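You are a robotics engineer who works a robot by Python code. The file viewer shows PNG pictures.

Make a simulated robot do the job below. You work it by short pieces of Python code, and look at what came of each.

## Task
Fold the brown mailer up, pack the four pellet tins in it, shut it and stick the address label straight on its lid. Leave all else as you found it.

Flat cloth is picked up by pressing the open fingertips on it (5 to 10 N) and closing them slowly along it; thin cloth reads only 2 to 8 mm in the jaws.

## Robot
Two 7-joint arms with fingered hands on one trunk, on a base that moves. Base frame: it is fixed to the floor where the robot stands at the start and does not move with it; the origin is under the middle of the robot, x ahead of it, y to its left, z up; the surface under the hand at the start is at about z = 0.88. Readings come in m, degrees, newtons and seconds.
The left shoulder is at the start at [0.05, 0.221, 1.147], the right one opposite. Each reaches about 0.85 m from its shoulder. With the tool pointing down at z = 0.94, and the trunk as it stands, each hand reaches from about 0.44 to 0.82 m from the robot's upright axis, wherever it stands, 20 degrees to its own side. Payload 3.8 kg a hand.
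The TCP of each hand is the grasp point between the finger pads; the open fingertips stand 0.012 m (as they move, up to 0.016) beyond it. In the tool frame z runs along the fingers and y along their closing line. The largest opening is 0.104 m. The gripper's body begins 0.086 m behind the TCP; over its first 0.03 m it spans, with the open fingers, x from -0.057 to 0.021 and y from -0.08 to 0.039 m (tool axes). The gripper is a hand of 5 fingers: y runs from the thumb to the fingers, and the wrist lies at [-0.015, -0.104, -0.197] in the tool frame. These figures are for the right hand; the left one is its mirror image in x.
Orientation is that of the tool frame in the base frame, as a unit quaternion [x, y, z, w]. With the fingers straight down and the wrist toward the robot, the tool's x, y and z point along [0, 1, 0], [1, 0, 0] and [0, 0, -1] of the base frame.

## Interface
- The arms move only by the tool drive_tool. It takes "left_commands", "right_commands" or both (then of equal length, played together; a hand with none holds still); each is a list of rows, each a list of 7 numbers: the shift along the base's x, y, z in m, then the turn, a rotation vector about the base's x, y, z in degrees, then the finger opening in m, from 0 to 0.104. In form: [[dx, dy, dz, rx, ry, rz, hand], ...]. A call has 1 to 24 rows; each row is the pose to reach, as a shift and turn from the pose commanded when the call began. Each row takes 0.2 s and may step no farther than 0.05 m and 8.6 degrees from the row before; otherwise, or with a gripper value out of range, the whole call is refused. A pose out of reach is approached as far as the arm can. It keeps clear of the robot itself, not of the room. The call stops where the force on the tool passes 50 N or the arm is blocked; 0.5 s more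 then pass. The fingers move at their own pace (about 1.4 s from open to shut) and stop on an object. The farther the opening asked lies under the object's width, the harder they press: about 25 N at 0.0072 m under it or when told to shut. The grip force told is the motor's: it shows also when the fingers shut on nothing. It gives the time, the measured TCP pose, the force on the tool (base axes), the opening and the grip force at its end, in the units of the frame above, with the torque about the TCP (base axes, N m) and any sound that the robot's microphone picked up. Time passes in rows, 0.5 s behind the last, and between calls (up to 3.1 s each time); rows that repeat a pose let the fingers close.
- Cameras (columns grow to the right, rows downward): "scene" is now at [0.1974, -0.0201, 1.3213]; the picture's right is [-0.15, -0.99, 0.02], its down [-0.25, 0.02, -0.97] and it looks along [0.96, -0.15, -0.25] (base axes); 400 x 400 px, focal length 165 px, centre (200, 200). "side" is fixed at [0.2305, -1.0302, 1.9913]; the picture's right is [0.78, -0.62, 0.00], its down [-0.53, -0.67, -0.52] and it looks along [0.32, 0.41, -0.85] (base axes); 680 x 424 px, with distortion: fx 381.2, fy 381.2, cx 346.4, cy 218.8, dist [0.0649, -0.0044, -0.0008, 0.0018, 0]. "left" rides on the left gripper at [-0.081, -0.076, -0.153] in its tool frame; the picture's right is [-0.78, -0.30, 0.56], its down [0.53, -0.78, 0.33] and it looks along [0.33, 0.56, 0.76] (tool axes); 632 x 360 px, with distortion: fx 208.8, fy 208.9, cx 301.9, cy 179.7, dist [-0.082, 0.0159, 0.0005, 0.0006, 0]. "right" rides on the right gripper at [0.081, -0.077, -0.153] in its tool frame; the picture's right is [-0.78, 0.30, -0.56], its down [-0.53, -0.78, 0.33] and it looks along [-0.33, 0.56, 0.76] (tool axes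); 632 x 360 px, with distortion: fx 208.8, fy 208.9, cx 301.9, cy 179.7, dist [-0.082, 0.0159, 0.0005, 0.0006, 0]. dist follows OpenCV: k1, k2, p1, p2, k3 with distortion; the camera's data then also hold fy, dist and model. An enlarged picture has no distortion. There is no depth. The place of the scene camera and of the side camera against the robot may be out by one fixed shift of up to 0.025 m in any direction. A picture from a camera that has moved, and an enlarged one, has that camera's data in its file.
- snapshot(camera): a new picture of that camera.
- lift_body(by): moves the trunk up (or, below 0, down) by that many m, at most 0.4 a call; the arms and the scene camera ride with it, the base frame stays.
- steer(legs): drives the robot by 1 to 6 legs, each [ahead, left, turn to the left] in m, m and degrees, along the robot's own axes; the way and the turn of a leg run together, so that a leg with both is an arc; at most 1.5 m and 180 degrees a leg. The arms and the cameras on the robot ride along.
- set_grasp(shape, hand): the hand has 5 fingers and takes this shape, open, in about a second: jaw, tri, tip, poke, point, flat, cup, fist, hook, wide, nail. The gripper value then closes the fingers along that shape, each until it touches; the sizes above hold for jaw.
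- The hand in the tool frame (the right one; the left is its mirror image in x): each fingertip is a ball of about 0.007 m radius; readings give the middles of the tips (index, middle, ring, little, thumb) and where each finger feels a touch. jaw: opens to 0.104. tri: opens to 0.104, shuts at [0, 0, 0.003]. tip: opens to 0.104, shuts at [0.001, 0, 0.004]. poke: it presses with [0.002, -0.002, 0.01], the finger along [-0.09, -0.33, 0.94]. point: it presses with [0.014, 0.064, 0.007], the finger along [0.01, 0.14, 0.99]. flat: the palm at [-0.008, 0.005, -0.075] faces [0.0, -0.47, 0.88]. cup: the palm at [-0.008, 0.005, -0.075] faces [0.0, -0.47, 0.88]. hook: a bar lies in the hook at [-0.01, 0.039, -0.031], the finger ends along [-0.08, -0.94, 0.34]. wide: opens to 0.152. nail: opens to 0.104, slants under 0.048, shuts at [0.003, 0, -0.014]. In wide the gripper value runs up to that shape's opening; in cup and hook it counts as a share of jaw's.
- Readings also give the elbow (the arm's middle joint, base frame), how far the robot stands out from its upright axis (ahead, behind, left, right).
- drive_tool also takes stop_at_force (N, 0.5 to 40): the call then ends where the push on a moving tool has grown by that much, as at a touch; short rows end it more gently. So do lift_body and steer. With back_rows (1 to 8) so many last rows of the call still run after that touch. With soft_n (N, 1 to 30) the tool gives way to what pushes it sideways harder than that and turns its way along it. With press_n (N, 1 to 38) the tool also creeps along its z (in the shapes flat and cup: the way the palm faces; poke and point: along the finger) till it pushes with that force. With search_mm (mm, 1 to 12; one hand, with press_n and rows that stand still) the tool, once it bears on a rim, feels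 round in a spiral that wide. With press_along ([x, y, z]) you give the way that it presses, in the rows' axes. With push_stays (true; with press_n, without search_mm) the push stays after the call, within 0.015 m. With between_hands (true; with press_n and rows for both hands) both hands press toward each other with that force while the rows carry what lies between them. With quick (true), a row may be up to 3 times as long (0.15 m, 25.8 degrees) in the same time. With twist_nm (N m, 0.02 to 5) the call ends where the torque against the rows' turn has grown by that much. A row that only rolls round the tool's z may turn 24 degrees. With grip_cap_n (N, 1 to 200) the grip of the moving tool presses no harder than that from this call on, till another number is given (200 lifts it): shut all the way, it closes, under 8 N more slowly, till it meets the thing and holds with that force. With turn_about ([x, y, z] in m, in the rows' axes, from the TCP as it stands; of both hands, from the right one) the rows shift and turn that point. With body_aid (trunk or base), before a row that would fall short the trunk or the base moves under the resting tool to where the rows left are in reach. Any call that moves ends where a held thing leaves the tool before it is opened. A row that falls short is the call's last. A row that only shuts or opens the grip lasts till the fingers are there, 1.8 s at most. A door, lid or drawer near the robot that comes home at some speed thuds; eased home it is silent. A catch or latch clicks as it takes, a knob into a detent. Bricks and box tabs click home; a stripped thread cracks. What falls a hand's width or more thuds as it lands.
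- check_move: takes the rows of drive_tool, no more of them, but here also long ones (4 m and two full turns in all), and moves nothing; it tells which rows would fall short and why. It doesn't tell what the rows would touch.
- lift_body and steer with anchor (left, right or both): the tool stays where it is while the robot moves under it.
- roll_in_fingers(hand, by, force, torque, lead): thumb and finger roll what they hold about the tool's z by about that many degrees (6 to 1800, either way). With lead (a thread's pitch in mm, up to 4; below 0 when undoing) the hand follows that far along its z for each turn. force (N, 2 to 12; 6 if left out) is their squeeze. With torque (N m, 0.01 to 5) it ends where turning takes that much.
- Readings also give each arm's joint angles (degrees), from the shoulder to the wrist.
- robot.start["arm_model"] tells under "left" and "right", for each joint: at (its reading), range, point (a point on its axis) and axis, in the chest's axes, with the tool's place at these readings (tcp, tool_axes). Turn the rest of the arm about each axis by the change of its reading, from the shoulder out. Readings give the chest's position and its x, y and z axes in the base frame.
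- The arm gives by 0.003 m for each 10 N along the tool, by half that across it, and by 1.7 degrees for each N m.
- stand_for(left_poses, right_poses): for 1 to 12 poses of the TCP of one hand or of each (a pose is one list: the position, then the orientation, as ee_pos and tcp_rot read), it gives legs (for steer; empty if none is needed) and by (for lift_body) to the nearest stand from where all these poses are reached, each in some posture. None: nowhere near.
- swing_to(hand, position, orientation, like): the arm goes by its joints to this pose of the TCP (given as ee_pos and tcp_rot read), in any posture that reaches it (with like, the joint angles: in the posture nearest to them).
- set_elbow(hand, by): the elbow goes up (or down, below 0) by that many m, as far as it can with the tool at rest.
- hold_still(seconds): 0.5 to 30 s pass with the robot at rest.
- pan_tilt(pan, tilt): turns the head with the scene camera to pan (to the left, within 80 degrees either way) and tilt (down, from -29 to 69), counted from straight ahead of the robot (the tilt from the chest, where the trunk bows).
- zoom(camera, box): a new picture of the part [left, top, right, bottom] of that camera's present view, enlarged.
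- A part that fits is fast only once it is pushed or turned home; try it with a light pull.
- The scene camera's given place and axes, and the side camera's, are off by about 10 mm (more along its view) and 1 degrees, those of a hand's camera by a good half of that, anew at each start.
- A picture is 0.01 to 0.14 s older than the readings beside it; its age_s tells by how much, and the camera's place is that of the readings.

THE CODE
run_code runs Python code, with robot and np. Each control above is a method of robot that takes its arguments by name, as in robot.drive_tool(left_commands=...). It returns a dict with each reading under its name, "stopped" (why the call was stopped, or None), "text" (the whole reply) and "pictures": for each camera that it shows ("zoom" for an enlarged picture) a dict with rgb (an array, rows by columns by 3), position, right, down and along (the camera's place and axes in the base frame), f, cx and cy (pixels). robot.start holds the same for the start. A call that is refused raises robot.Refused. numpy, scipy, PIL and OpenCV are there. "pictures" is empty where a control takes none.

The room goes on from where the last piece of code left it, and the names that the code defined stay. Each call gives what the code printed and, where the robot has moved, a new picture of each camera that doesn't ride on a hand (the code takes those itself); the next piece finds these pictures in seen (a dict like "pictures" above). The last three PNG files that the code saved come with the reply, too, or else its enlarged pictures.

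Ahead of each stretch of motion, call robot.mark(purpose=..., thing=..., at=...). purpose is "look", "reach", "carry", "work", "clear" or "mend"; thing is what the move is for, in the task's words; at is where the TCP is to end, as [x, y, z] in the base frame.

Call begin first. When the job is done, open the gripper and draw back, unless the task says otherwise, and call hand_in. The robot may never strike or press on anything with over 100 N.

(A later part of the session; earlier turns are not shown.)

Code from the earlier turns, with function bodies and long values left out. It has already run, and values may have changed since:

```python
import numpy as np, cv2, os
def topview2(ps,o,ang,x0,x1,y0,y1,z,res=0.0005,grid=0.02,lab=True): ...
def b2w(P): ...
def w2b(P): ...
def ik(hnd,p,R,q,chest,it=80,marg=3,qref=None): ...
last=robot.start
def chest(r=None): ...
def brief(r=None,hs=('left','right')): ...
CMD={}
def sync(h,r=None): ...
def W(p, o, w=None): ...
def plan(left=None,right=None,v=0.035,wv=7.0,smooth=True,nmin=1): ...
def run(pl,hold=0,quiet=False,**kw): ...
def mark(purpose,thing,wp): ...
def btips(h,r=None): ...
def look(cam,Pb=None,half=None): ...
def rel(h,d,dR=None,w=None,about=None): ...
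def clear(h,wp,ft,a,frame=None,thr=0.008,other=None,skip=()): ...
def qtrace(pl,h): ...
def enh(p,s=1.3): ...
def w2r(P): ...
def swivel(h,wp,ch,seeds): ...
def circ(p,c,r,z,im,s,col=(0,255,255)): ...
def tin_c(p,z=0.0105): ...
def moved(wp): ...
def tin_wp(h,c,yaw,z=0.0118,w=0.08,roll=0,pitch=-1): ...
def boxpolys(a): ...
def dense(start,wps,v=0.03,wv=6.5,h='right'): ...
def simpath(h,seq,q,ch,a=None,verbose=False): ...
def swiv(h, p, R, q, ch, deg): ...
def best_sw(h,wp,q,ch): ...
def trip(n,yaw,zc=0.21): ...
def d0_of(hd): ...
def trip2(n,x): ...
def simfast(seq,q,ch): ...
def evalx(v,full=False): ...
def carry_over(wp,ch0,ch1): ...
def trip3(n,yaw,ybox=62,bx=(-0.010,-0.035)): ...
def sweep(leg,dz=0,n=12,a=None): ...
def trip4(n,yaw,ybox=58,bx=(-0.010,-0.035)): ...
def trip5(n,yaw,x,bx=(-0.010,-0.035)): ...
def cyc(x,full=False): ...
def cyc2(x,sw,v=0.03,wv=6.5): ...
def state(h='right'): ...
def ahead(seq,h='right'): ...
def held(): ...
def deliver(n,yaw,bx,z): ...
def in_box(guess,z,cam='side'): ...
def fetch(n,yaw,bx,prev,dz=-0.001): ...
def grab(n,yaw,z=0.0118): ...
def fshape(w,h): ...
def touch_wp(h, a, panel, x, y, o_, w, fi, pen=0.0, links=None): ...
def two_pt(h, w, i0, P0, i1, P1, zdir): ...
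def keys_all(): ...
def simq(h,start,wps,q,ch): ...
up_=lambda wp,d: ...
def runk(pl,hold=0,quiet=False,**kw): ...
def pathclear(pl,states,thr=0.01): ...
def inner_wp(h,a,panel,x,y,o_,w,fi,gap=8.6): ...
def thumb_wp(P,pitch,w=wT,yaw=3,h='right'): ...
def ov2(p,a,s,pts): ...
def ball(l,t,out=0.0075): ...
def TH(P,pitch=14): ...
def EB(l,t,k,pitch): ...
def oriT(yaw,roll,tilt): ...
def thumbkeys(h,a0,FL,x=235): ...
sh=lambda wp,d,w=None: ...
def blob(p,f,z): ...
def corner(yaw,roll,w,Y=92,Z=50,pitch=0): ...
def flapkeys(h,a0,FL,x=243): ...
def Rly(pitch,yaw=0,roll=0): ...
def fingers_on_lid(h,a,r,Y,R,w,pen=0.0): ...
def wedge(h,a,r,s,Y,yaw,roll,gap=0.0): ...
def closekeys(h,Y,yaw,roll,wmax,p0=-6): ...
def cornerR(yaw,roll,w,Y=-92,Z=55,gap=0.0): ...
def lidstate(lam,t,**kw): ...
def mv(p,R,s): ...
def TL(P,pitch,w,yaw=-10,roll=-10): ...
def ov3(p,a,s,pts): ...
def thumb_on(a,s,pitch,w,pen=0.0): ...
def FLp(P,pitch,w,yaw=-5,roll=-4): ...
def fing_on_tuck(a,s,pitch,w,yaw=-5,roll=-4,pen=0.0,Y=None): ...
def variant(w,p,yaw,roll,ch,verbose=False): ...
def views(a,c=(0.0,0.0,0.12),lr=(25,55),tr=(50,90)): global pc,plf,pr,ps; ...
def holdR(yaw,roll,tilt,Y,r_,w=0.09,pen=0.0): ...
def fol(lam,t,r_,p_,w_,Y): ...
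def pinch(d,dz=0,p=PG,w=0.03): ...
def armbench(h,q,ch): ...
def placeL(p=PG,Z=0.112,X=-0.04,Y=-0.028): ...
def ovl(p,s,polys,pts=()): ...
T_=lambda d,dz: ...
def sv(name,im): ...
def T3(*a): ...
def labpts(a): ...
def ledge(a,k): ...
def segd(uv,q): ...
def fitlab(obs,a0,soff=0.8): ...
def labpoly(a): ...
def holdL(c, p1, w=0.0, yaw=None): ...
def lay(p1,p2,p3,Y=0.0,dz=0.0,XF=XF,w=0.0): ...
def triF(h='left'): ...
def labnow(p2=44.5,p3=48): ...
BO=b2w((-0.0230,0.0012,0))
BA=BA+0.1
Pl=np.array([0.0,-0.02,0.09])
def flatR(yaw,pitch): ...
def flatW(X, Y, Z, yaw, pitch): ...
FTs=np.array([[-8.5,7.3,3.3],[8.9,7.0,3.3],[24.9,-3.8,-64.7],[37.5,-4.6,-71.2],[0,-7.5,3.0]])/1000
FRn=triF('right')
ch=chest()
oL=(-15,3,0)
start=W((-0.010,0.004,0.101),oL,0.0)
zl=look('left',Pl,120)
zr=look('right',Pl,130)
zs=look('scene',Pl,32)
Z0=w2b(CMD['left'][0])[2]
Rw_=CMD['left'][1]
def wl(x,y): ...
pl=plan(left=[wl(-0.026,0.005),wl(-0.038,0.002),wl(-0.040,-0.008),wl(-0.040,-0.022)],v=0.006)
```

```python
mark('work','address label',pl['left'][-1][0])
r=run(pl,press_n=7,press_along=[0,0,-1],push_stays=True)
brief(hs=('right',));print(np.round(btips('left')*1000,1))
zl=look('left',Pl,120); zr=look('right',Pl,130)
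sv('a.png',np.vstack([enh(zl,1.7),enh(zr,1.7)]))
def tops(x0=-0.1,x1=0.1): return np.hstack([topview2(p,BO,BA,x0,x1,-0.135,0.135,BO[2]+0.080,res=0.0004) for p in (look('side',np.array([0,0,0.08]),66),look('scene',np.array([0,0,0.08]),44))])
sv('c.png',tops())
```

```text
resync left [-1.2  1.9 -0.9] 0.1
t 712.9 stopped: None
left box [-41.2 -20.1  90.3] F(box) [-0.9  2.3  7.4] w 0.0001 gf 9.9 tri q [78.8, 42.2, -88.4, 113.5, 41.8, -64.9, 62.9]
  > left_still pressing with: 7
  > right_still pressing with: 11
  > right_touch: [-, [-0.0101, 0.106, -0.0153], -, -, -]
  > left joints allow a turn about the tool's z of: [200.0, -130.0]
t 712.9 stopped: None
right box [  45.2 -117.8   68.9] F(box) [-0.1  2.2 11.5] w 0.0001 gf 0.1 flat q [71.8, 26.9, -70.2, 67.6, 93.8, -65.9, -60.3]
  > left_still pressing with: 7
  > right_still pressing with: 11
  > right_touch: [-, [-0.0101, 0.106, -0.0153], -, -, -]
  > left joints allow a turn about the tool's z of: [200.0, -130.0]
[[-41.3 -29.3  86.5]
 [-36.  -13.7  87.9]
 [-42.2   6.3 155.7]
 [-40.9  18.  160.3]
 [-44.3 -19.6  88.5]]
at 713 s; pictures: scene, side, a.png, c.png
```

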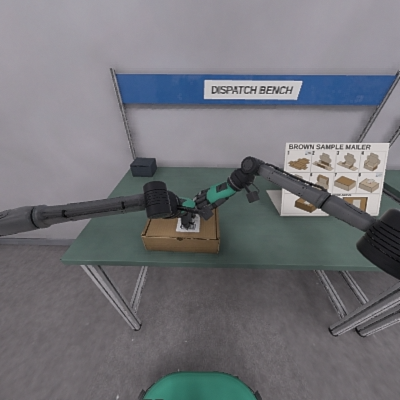

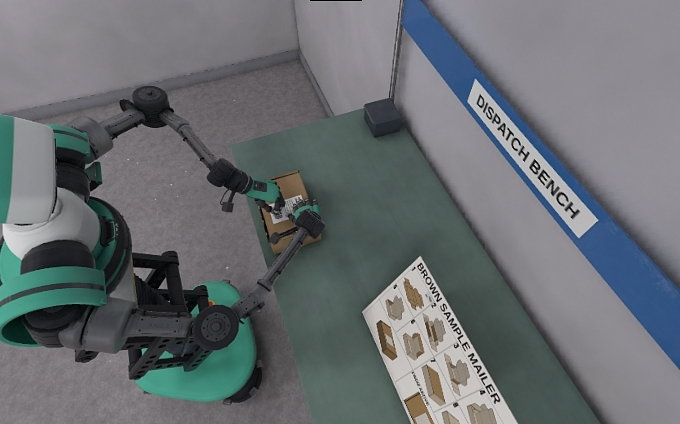

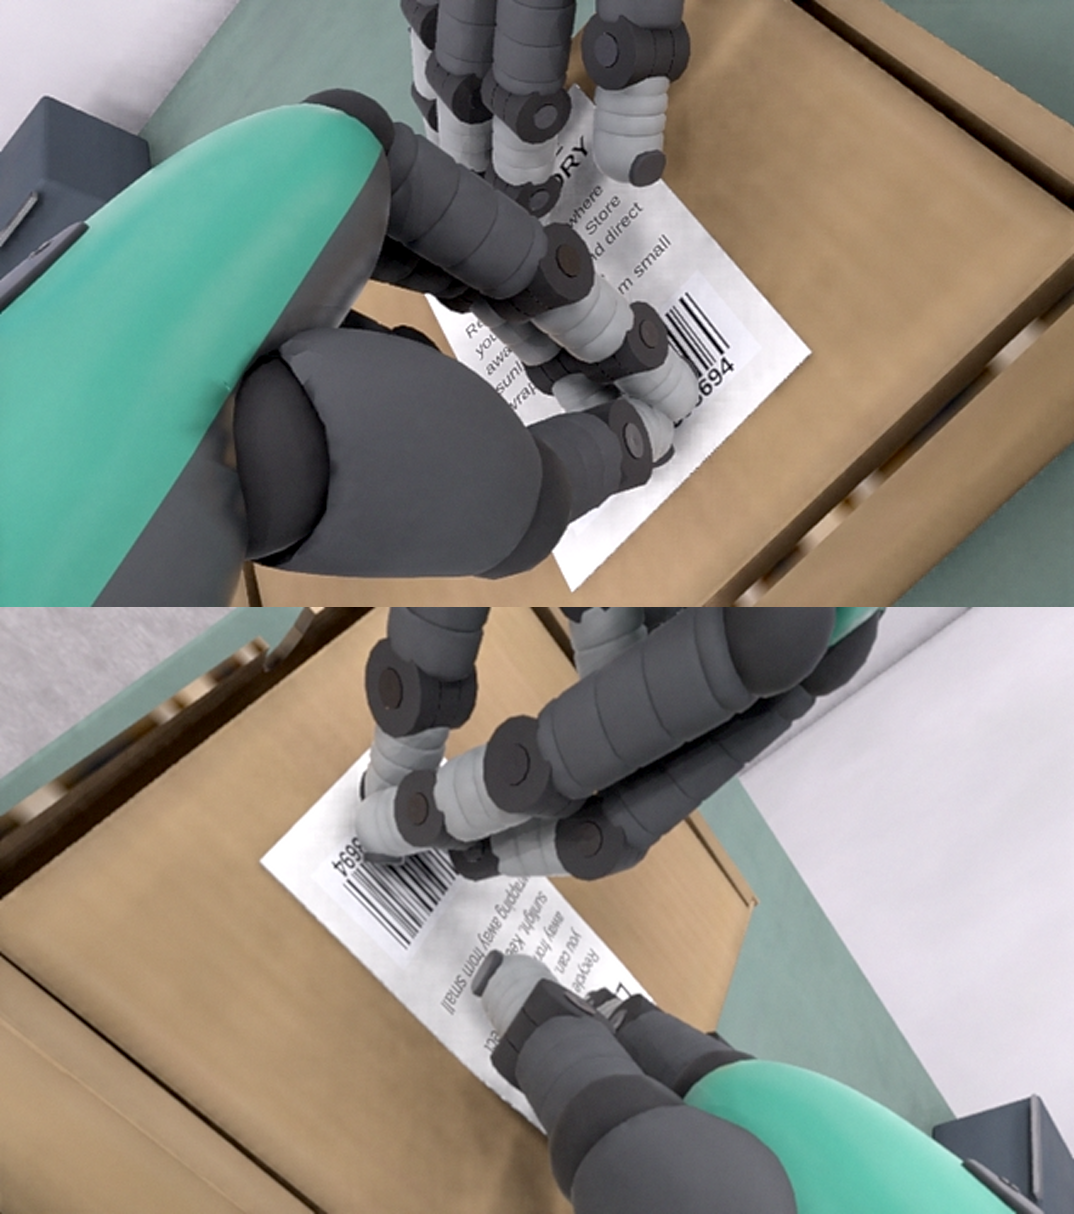

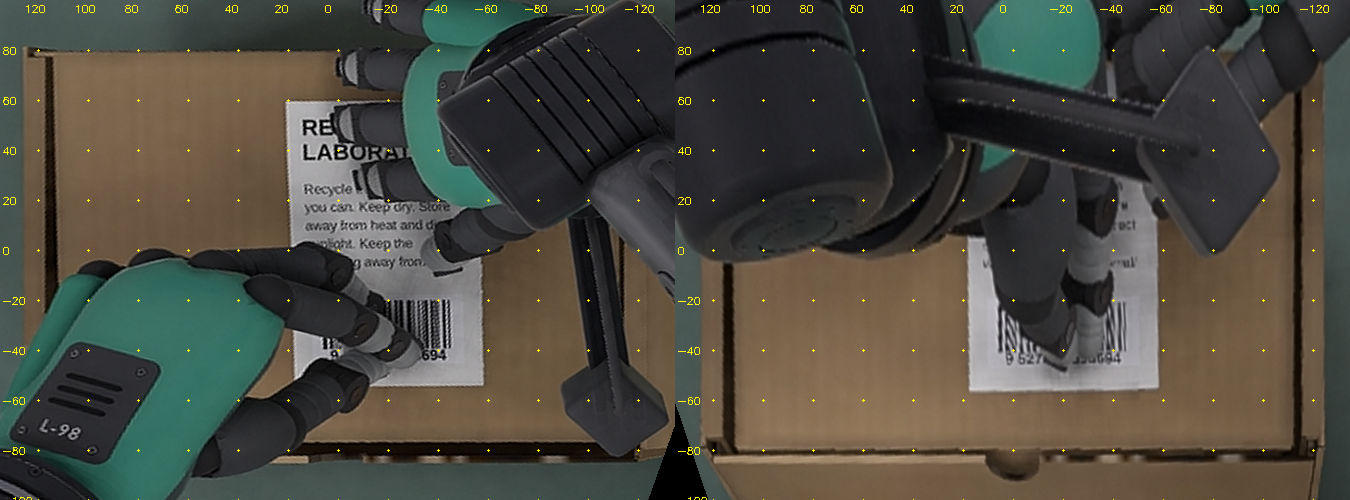

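```python
sync('right');CMD['right'][2]=0.0
restR=W((0.0,-0.25,0.185),(80,0,0),0.1)
Rs=[rel('right',(0,0.0015,0.006),w=0.0),rel('right',(0,0.002,0.014),w=0.0),rel('right',(0.002,0,0.026),w=0.0)]
Rs=Rs+dense(Rs[-1],[rel('right',(0.0,-0.035,0.062),w=0.05),restR],v=0.028)
pl={'right':Rs};qtrace(pl,'right');FRn=triF('right')
print([clear('right',wp,FRn,None,thr=0.03,other=('left',CMD['left'],triF())) for wp in Rs[::2]+Rs[-1:]]);ahead(Rs[-3:])
```

```text
right 11 rows worst 0.0002 qmin [ 72  27 -70  69  94 -77 -60] qmax [ 76  51 -62  86 104 -66 -47] end [ 75  51 -62  86 104 -77 -47] maxstep 5.0
[{'thumb2-other': 25, 'index1-other': 21, 'index2-other': 16, 'thumb3-other': 8, 'index3-other': 17}, {'thumb2-other': 27, 'index1-other': 25, 'index2-other': 15, 'thumb3-other': 8, 'index3-other': 14}, {'thumb3-other': 22, 'index2-other': 26, 'index3-other': 19}, {}, {}, {}, {}]
  ahead: err 0.0000 [244. 209.  73. 304. 498.] [ 75.  51. -62.  86. 104. -77. -47.]
at 713 s; pictures: none, as the robot has not moved
```

```python
mark('clear','address label',restR)
r=runk(pl)
sync('left');CMD['left'][2]=0.0;Z0=w2b(CMD['left'][0])[2]
pl=plan(left=[wl(-0.040,-0.036),wl(-0.034,-0.042),wl(-0.010,-0.042),wl(0.001,-0.038),wl(0.003,-0.020),wl(0.003,0.000)],v=0.008)
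print(len(pl['left']))
mark('work','address label',pl['left'][-1][0])
r=run(pl,press_n=7,press_along=[0,0,-1],push_stays=True)
print(np.round(btips('left')*1000,1))
zl=look('left',Pl,120); zr=look('right',Pl,90)
sv('a.png',np.vstack([enh(zl,1.7),enh(zr,1.7)]));sv('c.png',tops())
```

```text
t 716.4 stopped: None
right box [   3.7 -254.2  173.8] F(box) [-0.3  0.3  0. ] w 0.0001 gf 0.0 flat q [76.1, 50.0, -63.0, 84.3, 103.3, -78.8, -46.8]
  > left_still pressing with: 7
  > right joints allow a turn about the tool's z of: [220.0, -110.0]
13
  resync left [-0.2 -0.9  0.4] 0.3
t 719.5 stopped: None
left box [ 2.8 -0.9 90. ] F(box) [ 0.3 -2.3  6.9] w 0.0001 gf 10.2 tri q [78.5, 41.6, -85.8, 105.2, 46.0, -60.5, 55.0]
  > left_still pressing with: 7
  > left joints allow a turn about the tool's z of: [140.0, -160.0]
[[  2.8 -10.2  86.2]
 [  8.    5.4  87.6]
 [  1.9  25.9 155.2]
 [  3.2  37.6 159.7]
 [ -0.2  -0.4  88.2]]
at 719 s; pictures: scene, side, a.png, c.png
```

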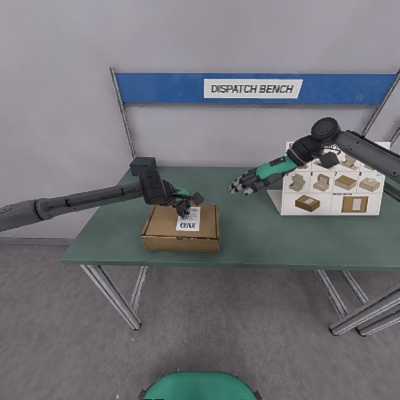

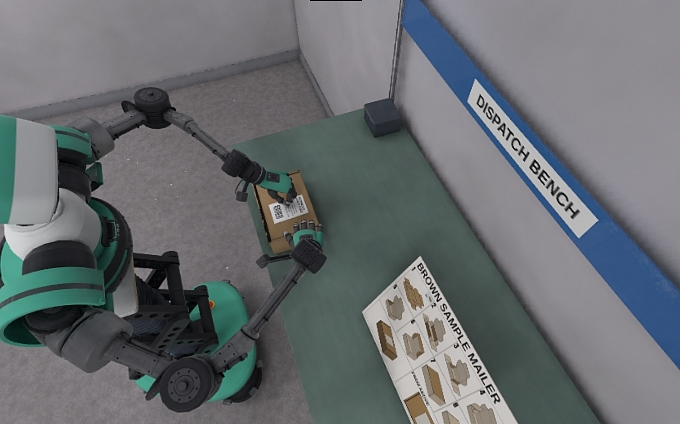

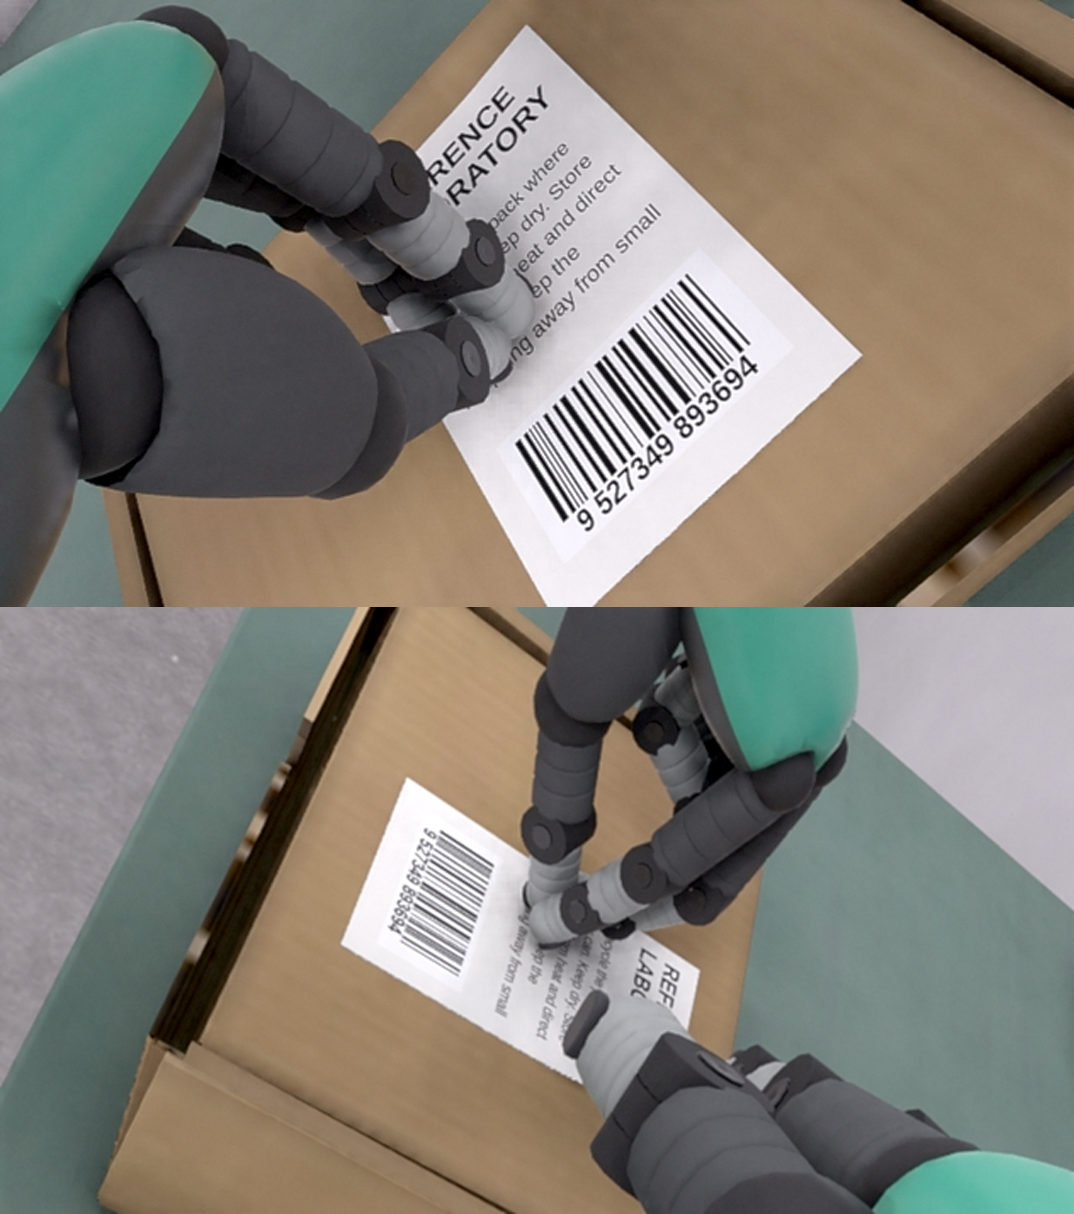

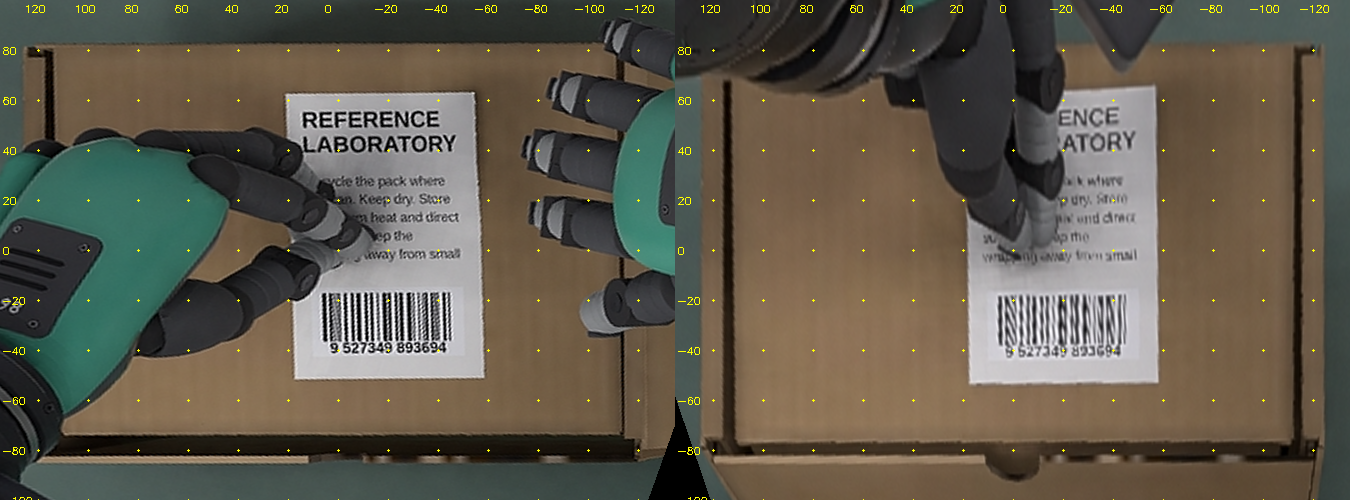

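```python
z1=look('side',np.array([0.005,-0.02,0.08]),30); zs=look('scene',np.array([0.005,-0.02,0.08]),20); zr2=look('right',np.array([0.04,-0.0,0.08]),35); zl2=look('left',np.array([0.04,-0.045,0.08]),45)
sv('a.png',enh(z1,1.6));sv('b.png',enh(zs,2.2));sv('c.png',np.vstack([enh(zl2,1.7),enh(zr2,1.7)]))
```

```text
at 719 s; pictures: a.png, b.png, c.png
```

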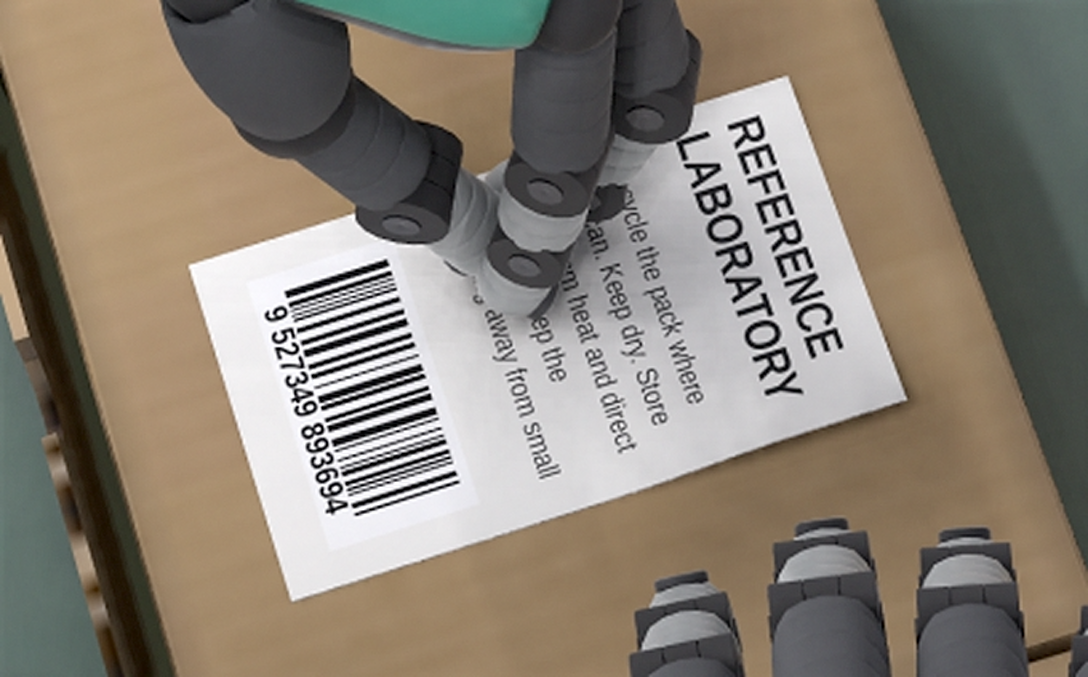

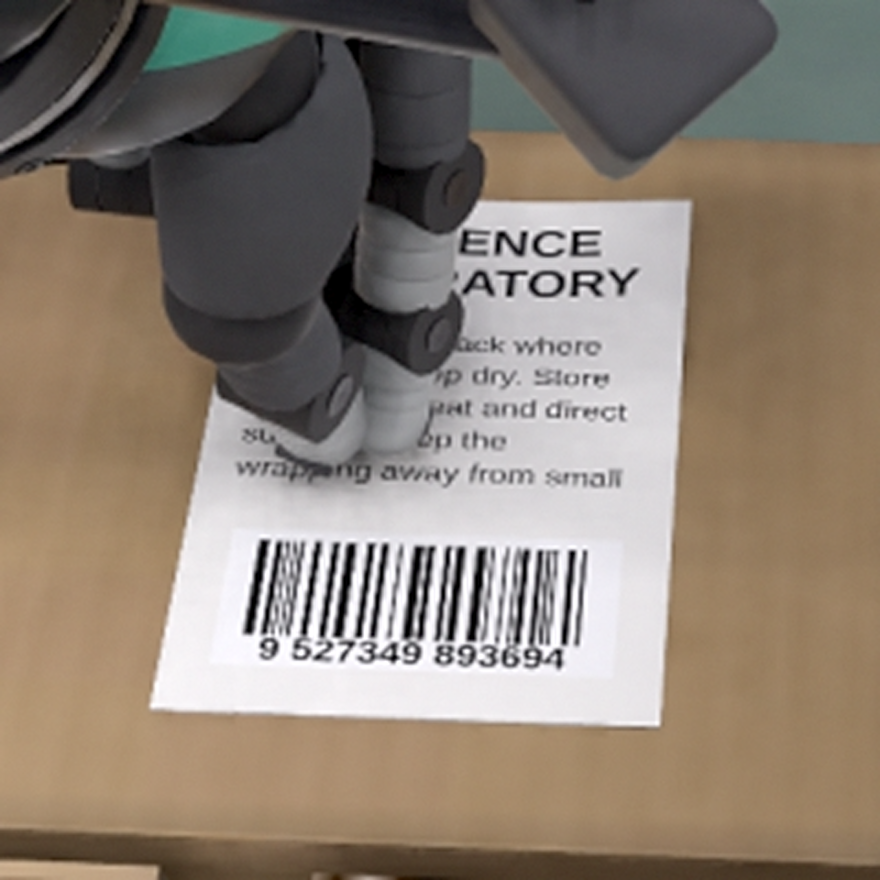

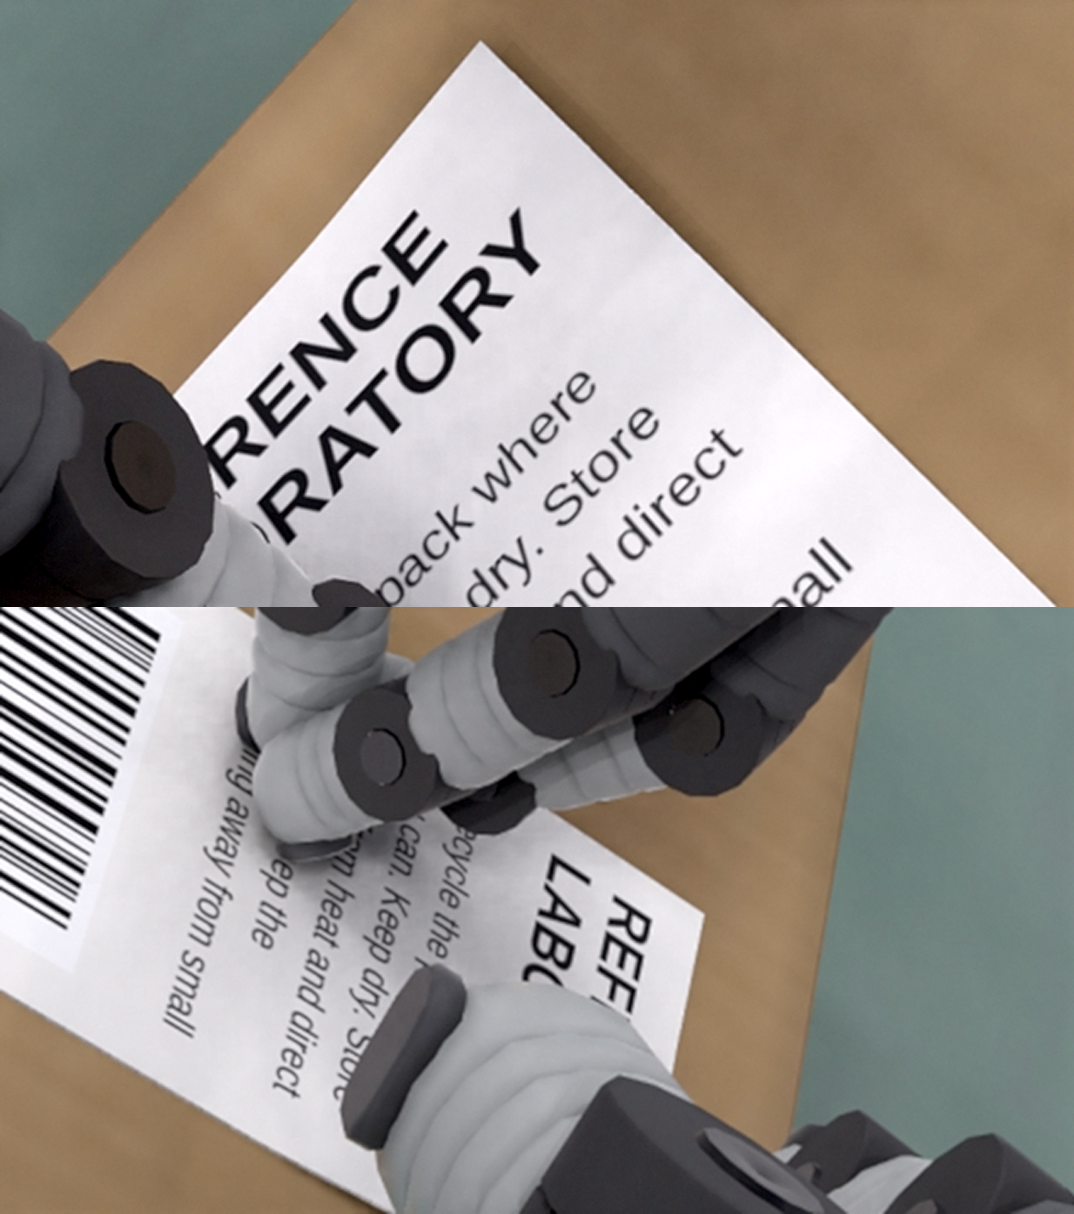

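```python
sync('left');CMD['left'][2]=0.0;Z0=w2b(CMD['left'][0])[2]
pl=plan(left=[wl(0.014,0.007),wl(0.040,0.008),wl(0.048,0.000),wl(0.049,-0.030),wl(0.044,-0.038),wl(0.028,-0.038),wl(0.008,-0.034)],v=0.008)
print(len(pl['left']));qtrace(pl,'left')
mark('work','address label',pl['left'][-1][0])
r=run(pl,press_n=7,press_along=[0,0,-1],push_stays=True)
print(np.round(btips('left')*1000,1))
z1=look('side',np.array([0.005,-0.02,0.08]),30); zl=look('left',Pl,120); zr=look('right',Pl,90)
sv('a.png',np.vstack([enh(zl,1.7),enh(zr,1.7)]));sv('b.png',enh(z1,1.6));sv('c.png',tops())
```

```text
16
left 16 rows worst 0.0001 qmin [ 79  31 -86  91  45 -63  49] qmax [ 80  41 -85 104  50 -57  57] end [ 79  35 -86 102  45 -63  57] maxstep 2.0
  resync left [ 3.   1.2 -0.1] 0.4
t 723.1 stopped: None
left box [ 11.  -32.8  89.9] F(box) [ 2.5 -0.1  6.1] w 0.0001 gf 9.9 tri q [77.3, 35.4, -84.4, 101.6, 43.9, -63.4, 56.3]
  > left_still pressing with: 7
  > left_touch: [[-0.0057, 0.0031, 0.0077], -, -, -, -]
  > left joints allow a turn about the tool's z of: [130.0, -140.0]
[[ 12.  -42.6  86.1]
 [ 16.2 -26.5  87.6]
 [  9.8  -6.4 155.3]
 [ 11.    5.3 159.9]
 [  7.9 -32.3  88. ]]
at 723 s; pictures: scene, side, a.png, b.png, c.png
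```

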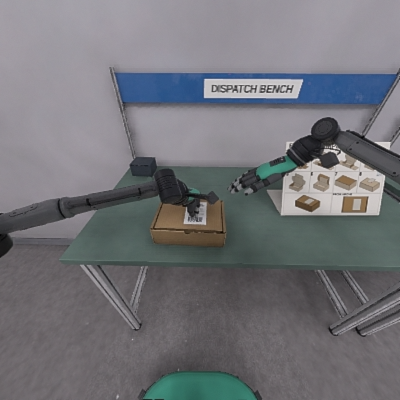

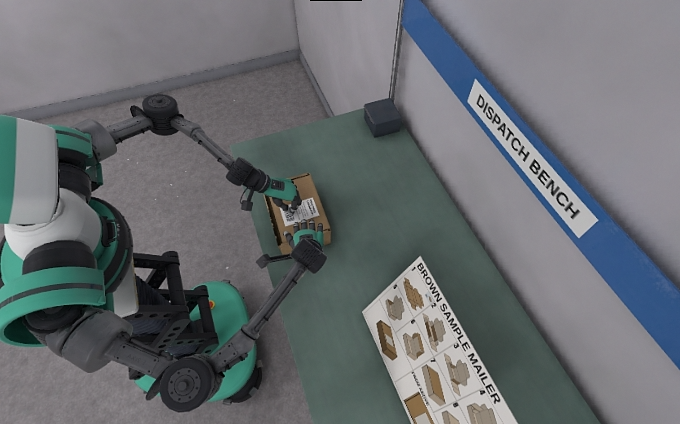

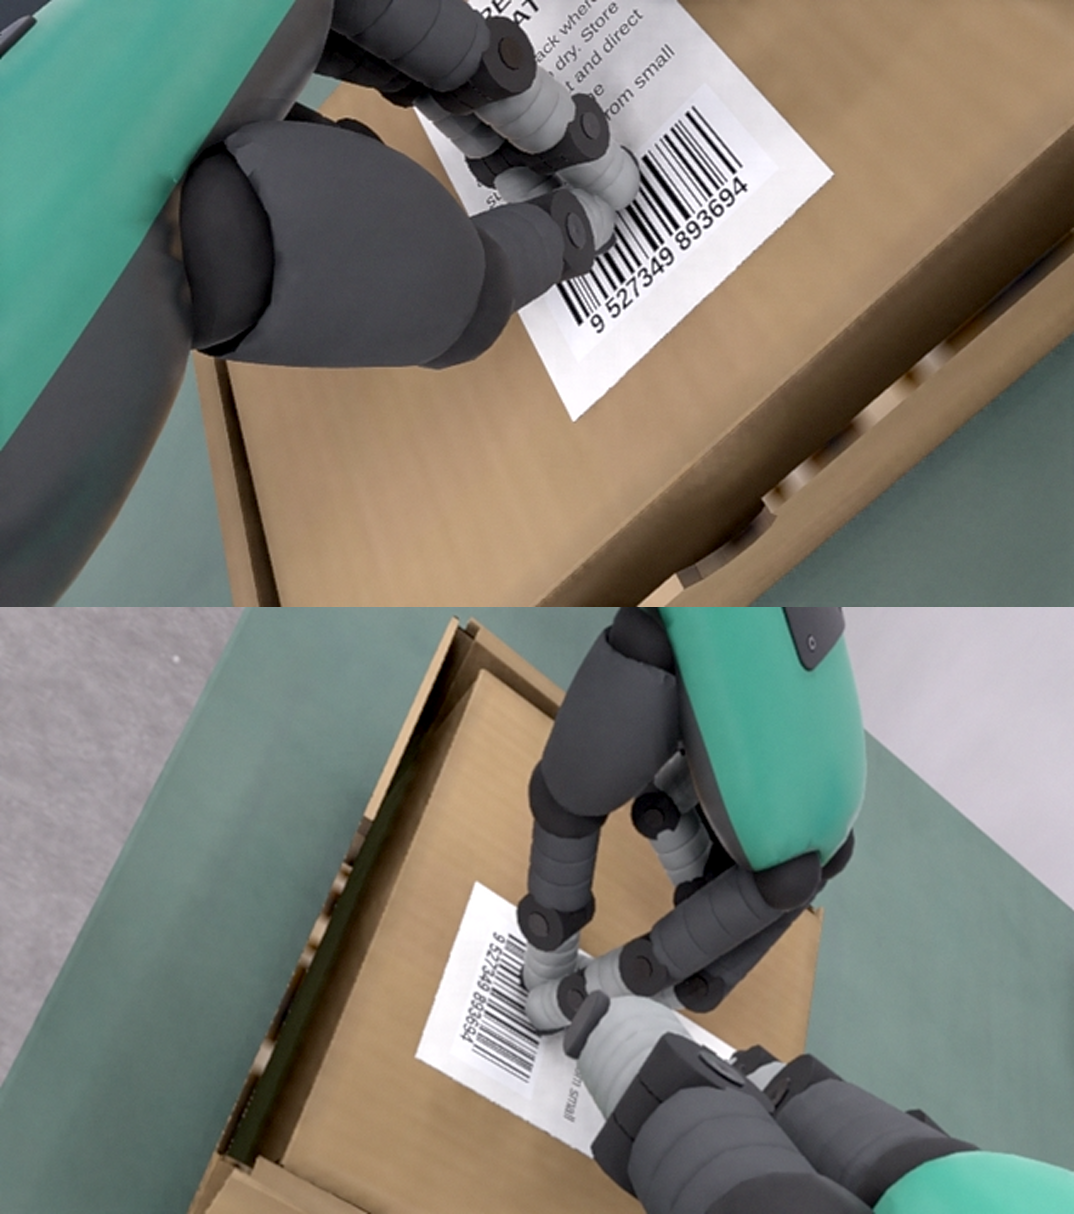

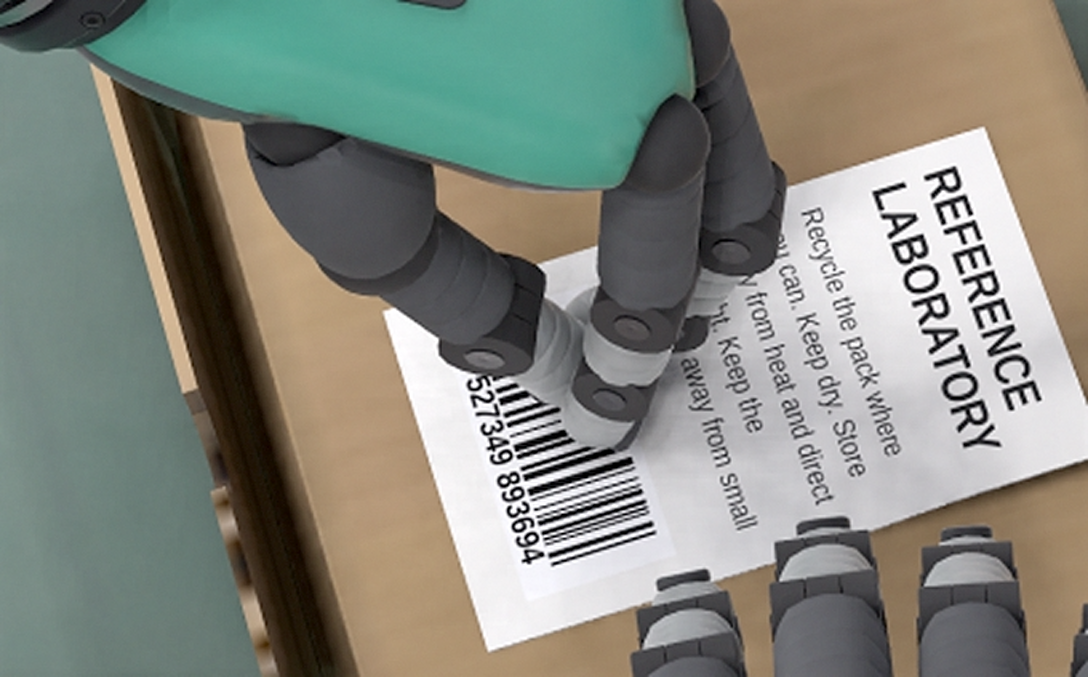

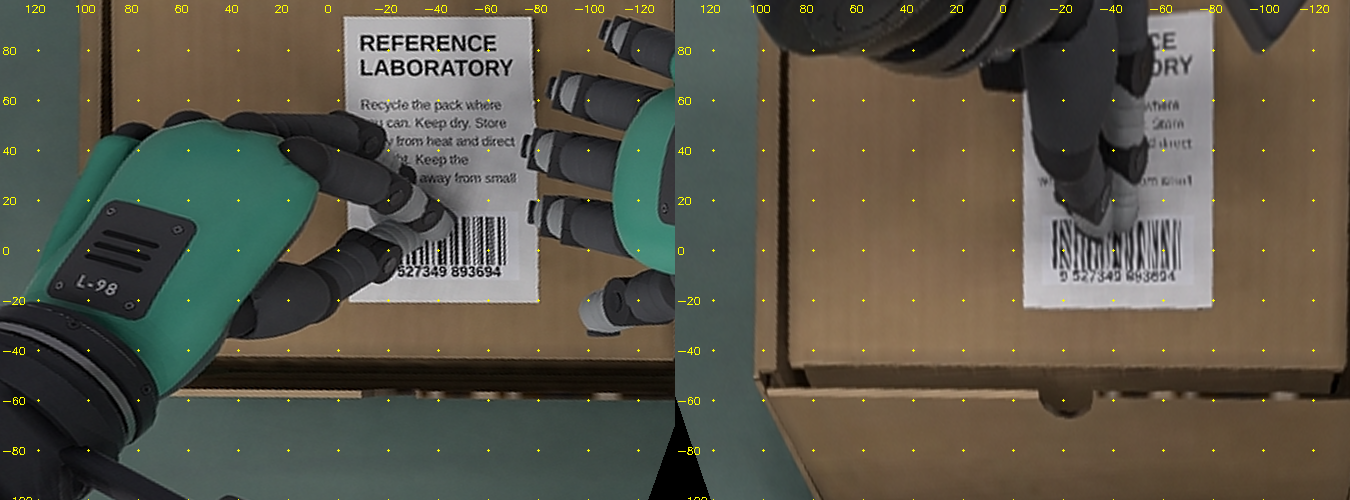

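```python
Pc=np.array([0.025,-0.023,0.06])
zb=look('side',Pc,60); zc=look('scene',Pc,44); pr=look('right'); plf=look('left')
sv('a.png',enh(zb,1.6));sv('b.png',enh(zc,2.2));sv('c.png',np.vstack([enh(plf,1.7),enh(pr,1.7)]))
```

```text
at 723 s; pictures: a.png, b.png, c.png
```

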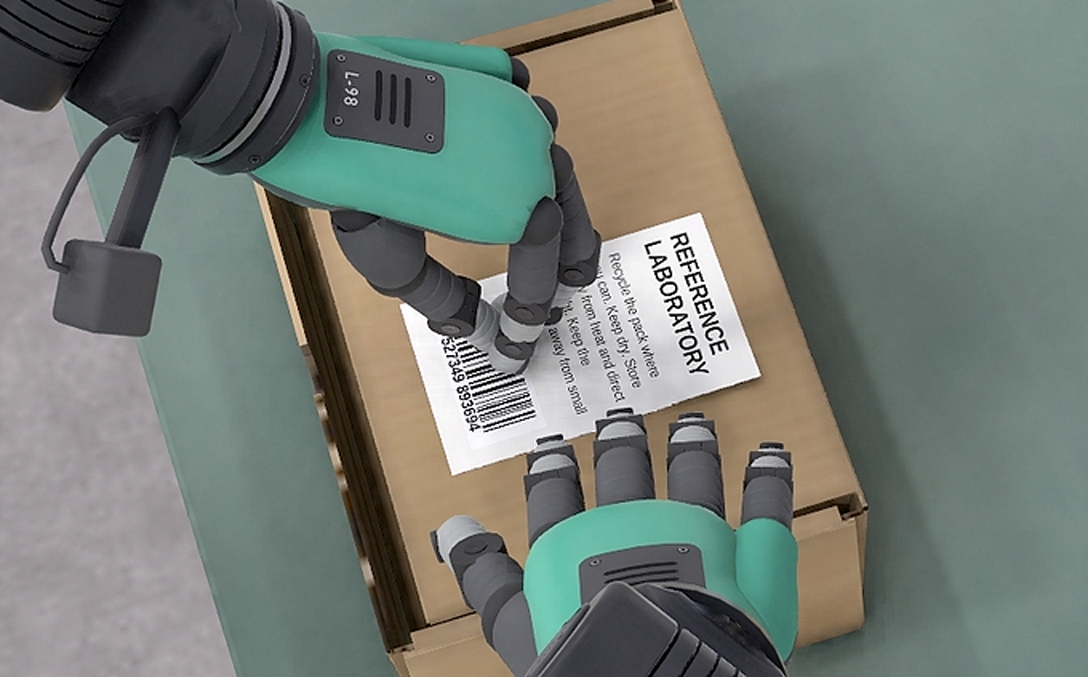

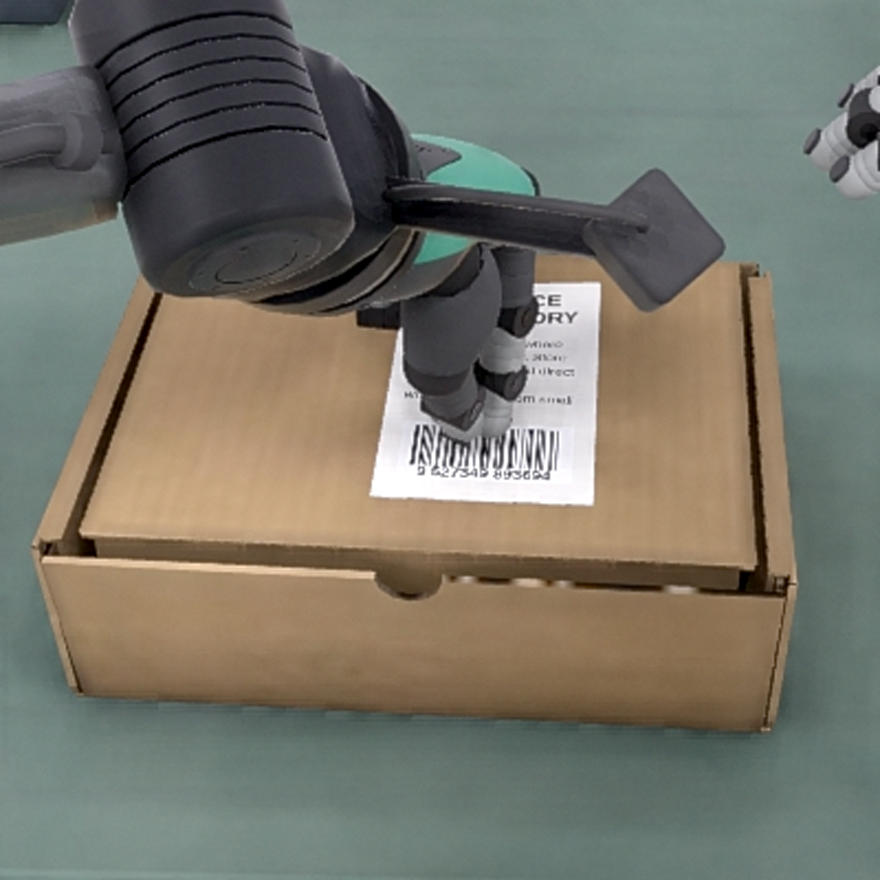

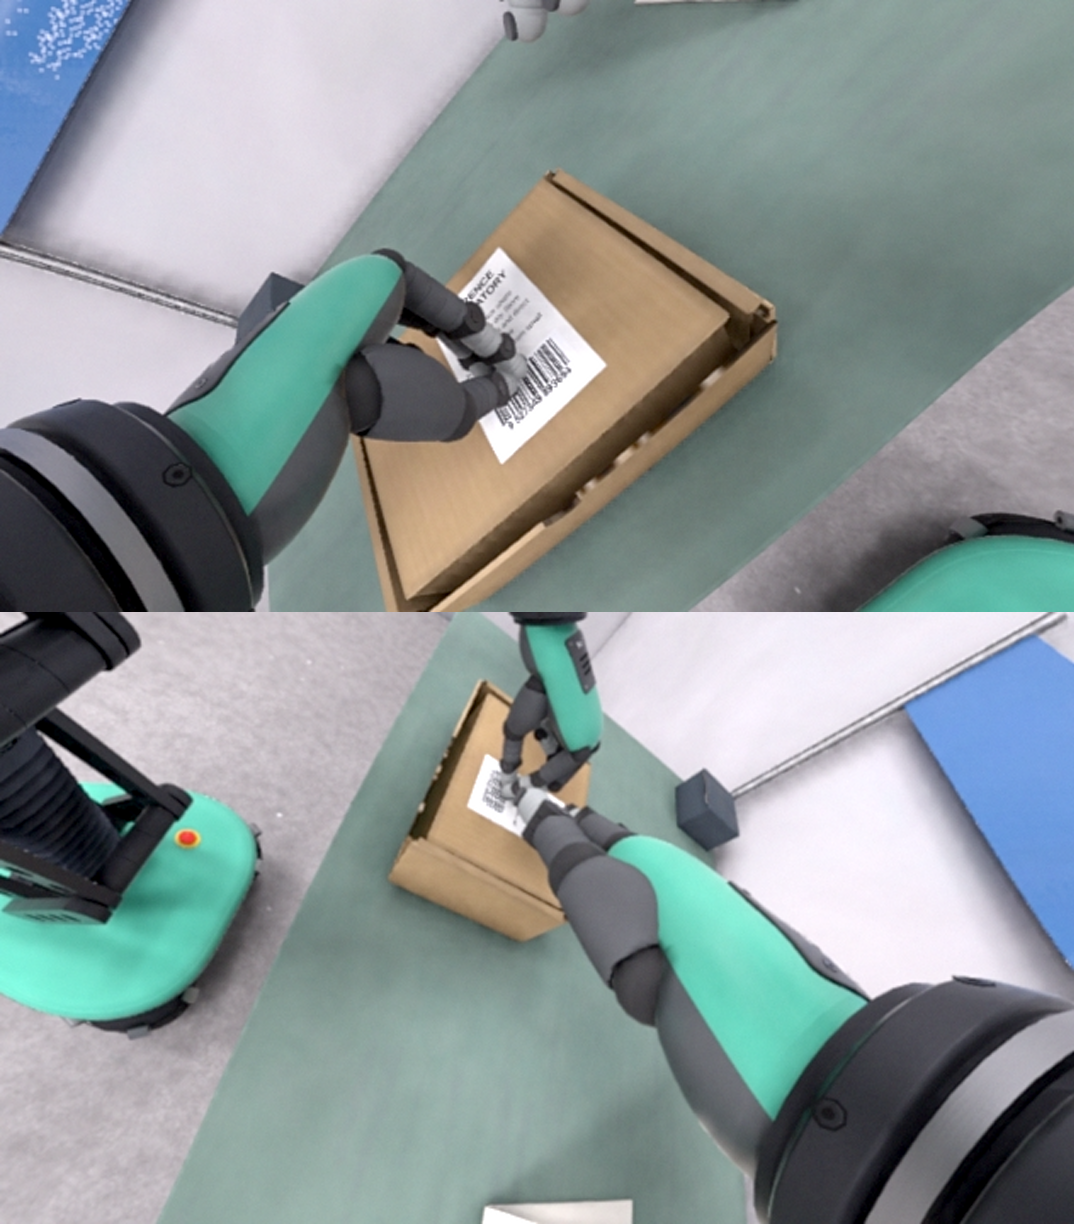

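```python
zb=look('side',Pc,72); zc=look('scene',Pc,48); zd=look('left'); ze=look('right',Pc,120)
tv=[topview2(p,BO,BA,-0.08,0.13,-0.16,0.11,BO[2]+0.081,res=0.0004) for p in (zb,zc,zd,ze)]
sv('a.png',np.vstack([np.hstack(tv[:2]),np.hstack(tv[2:])]))
```

```text
at 723 s; pictures: a.png
```

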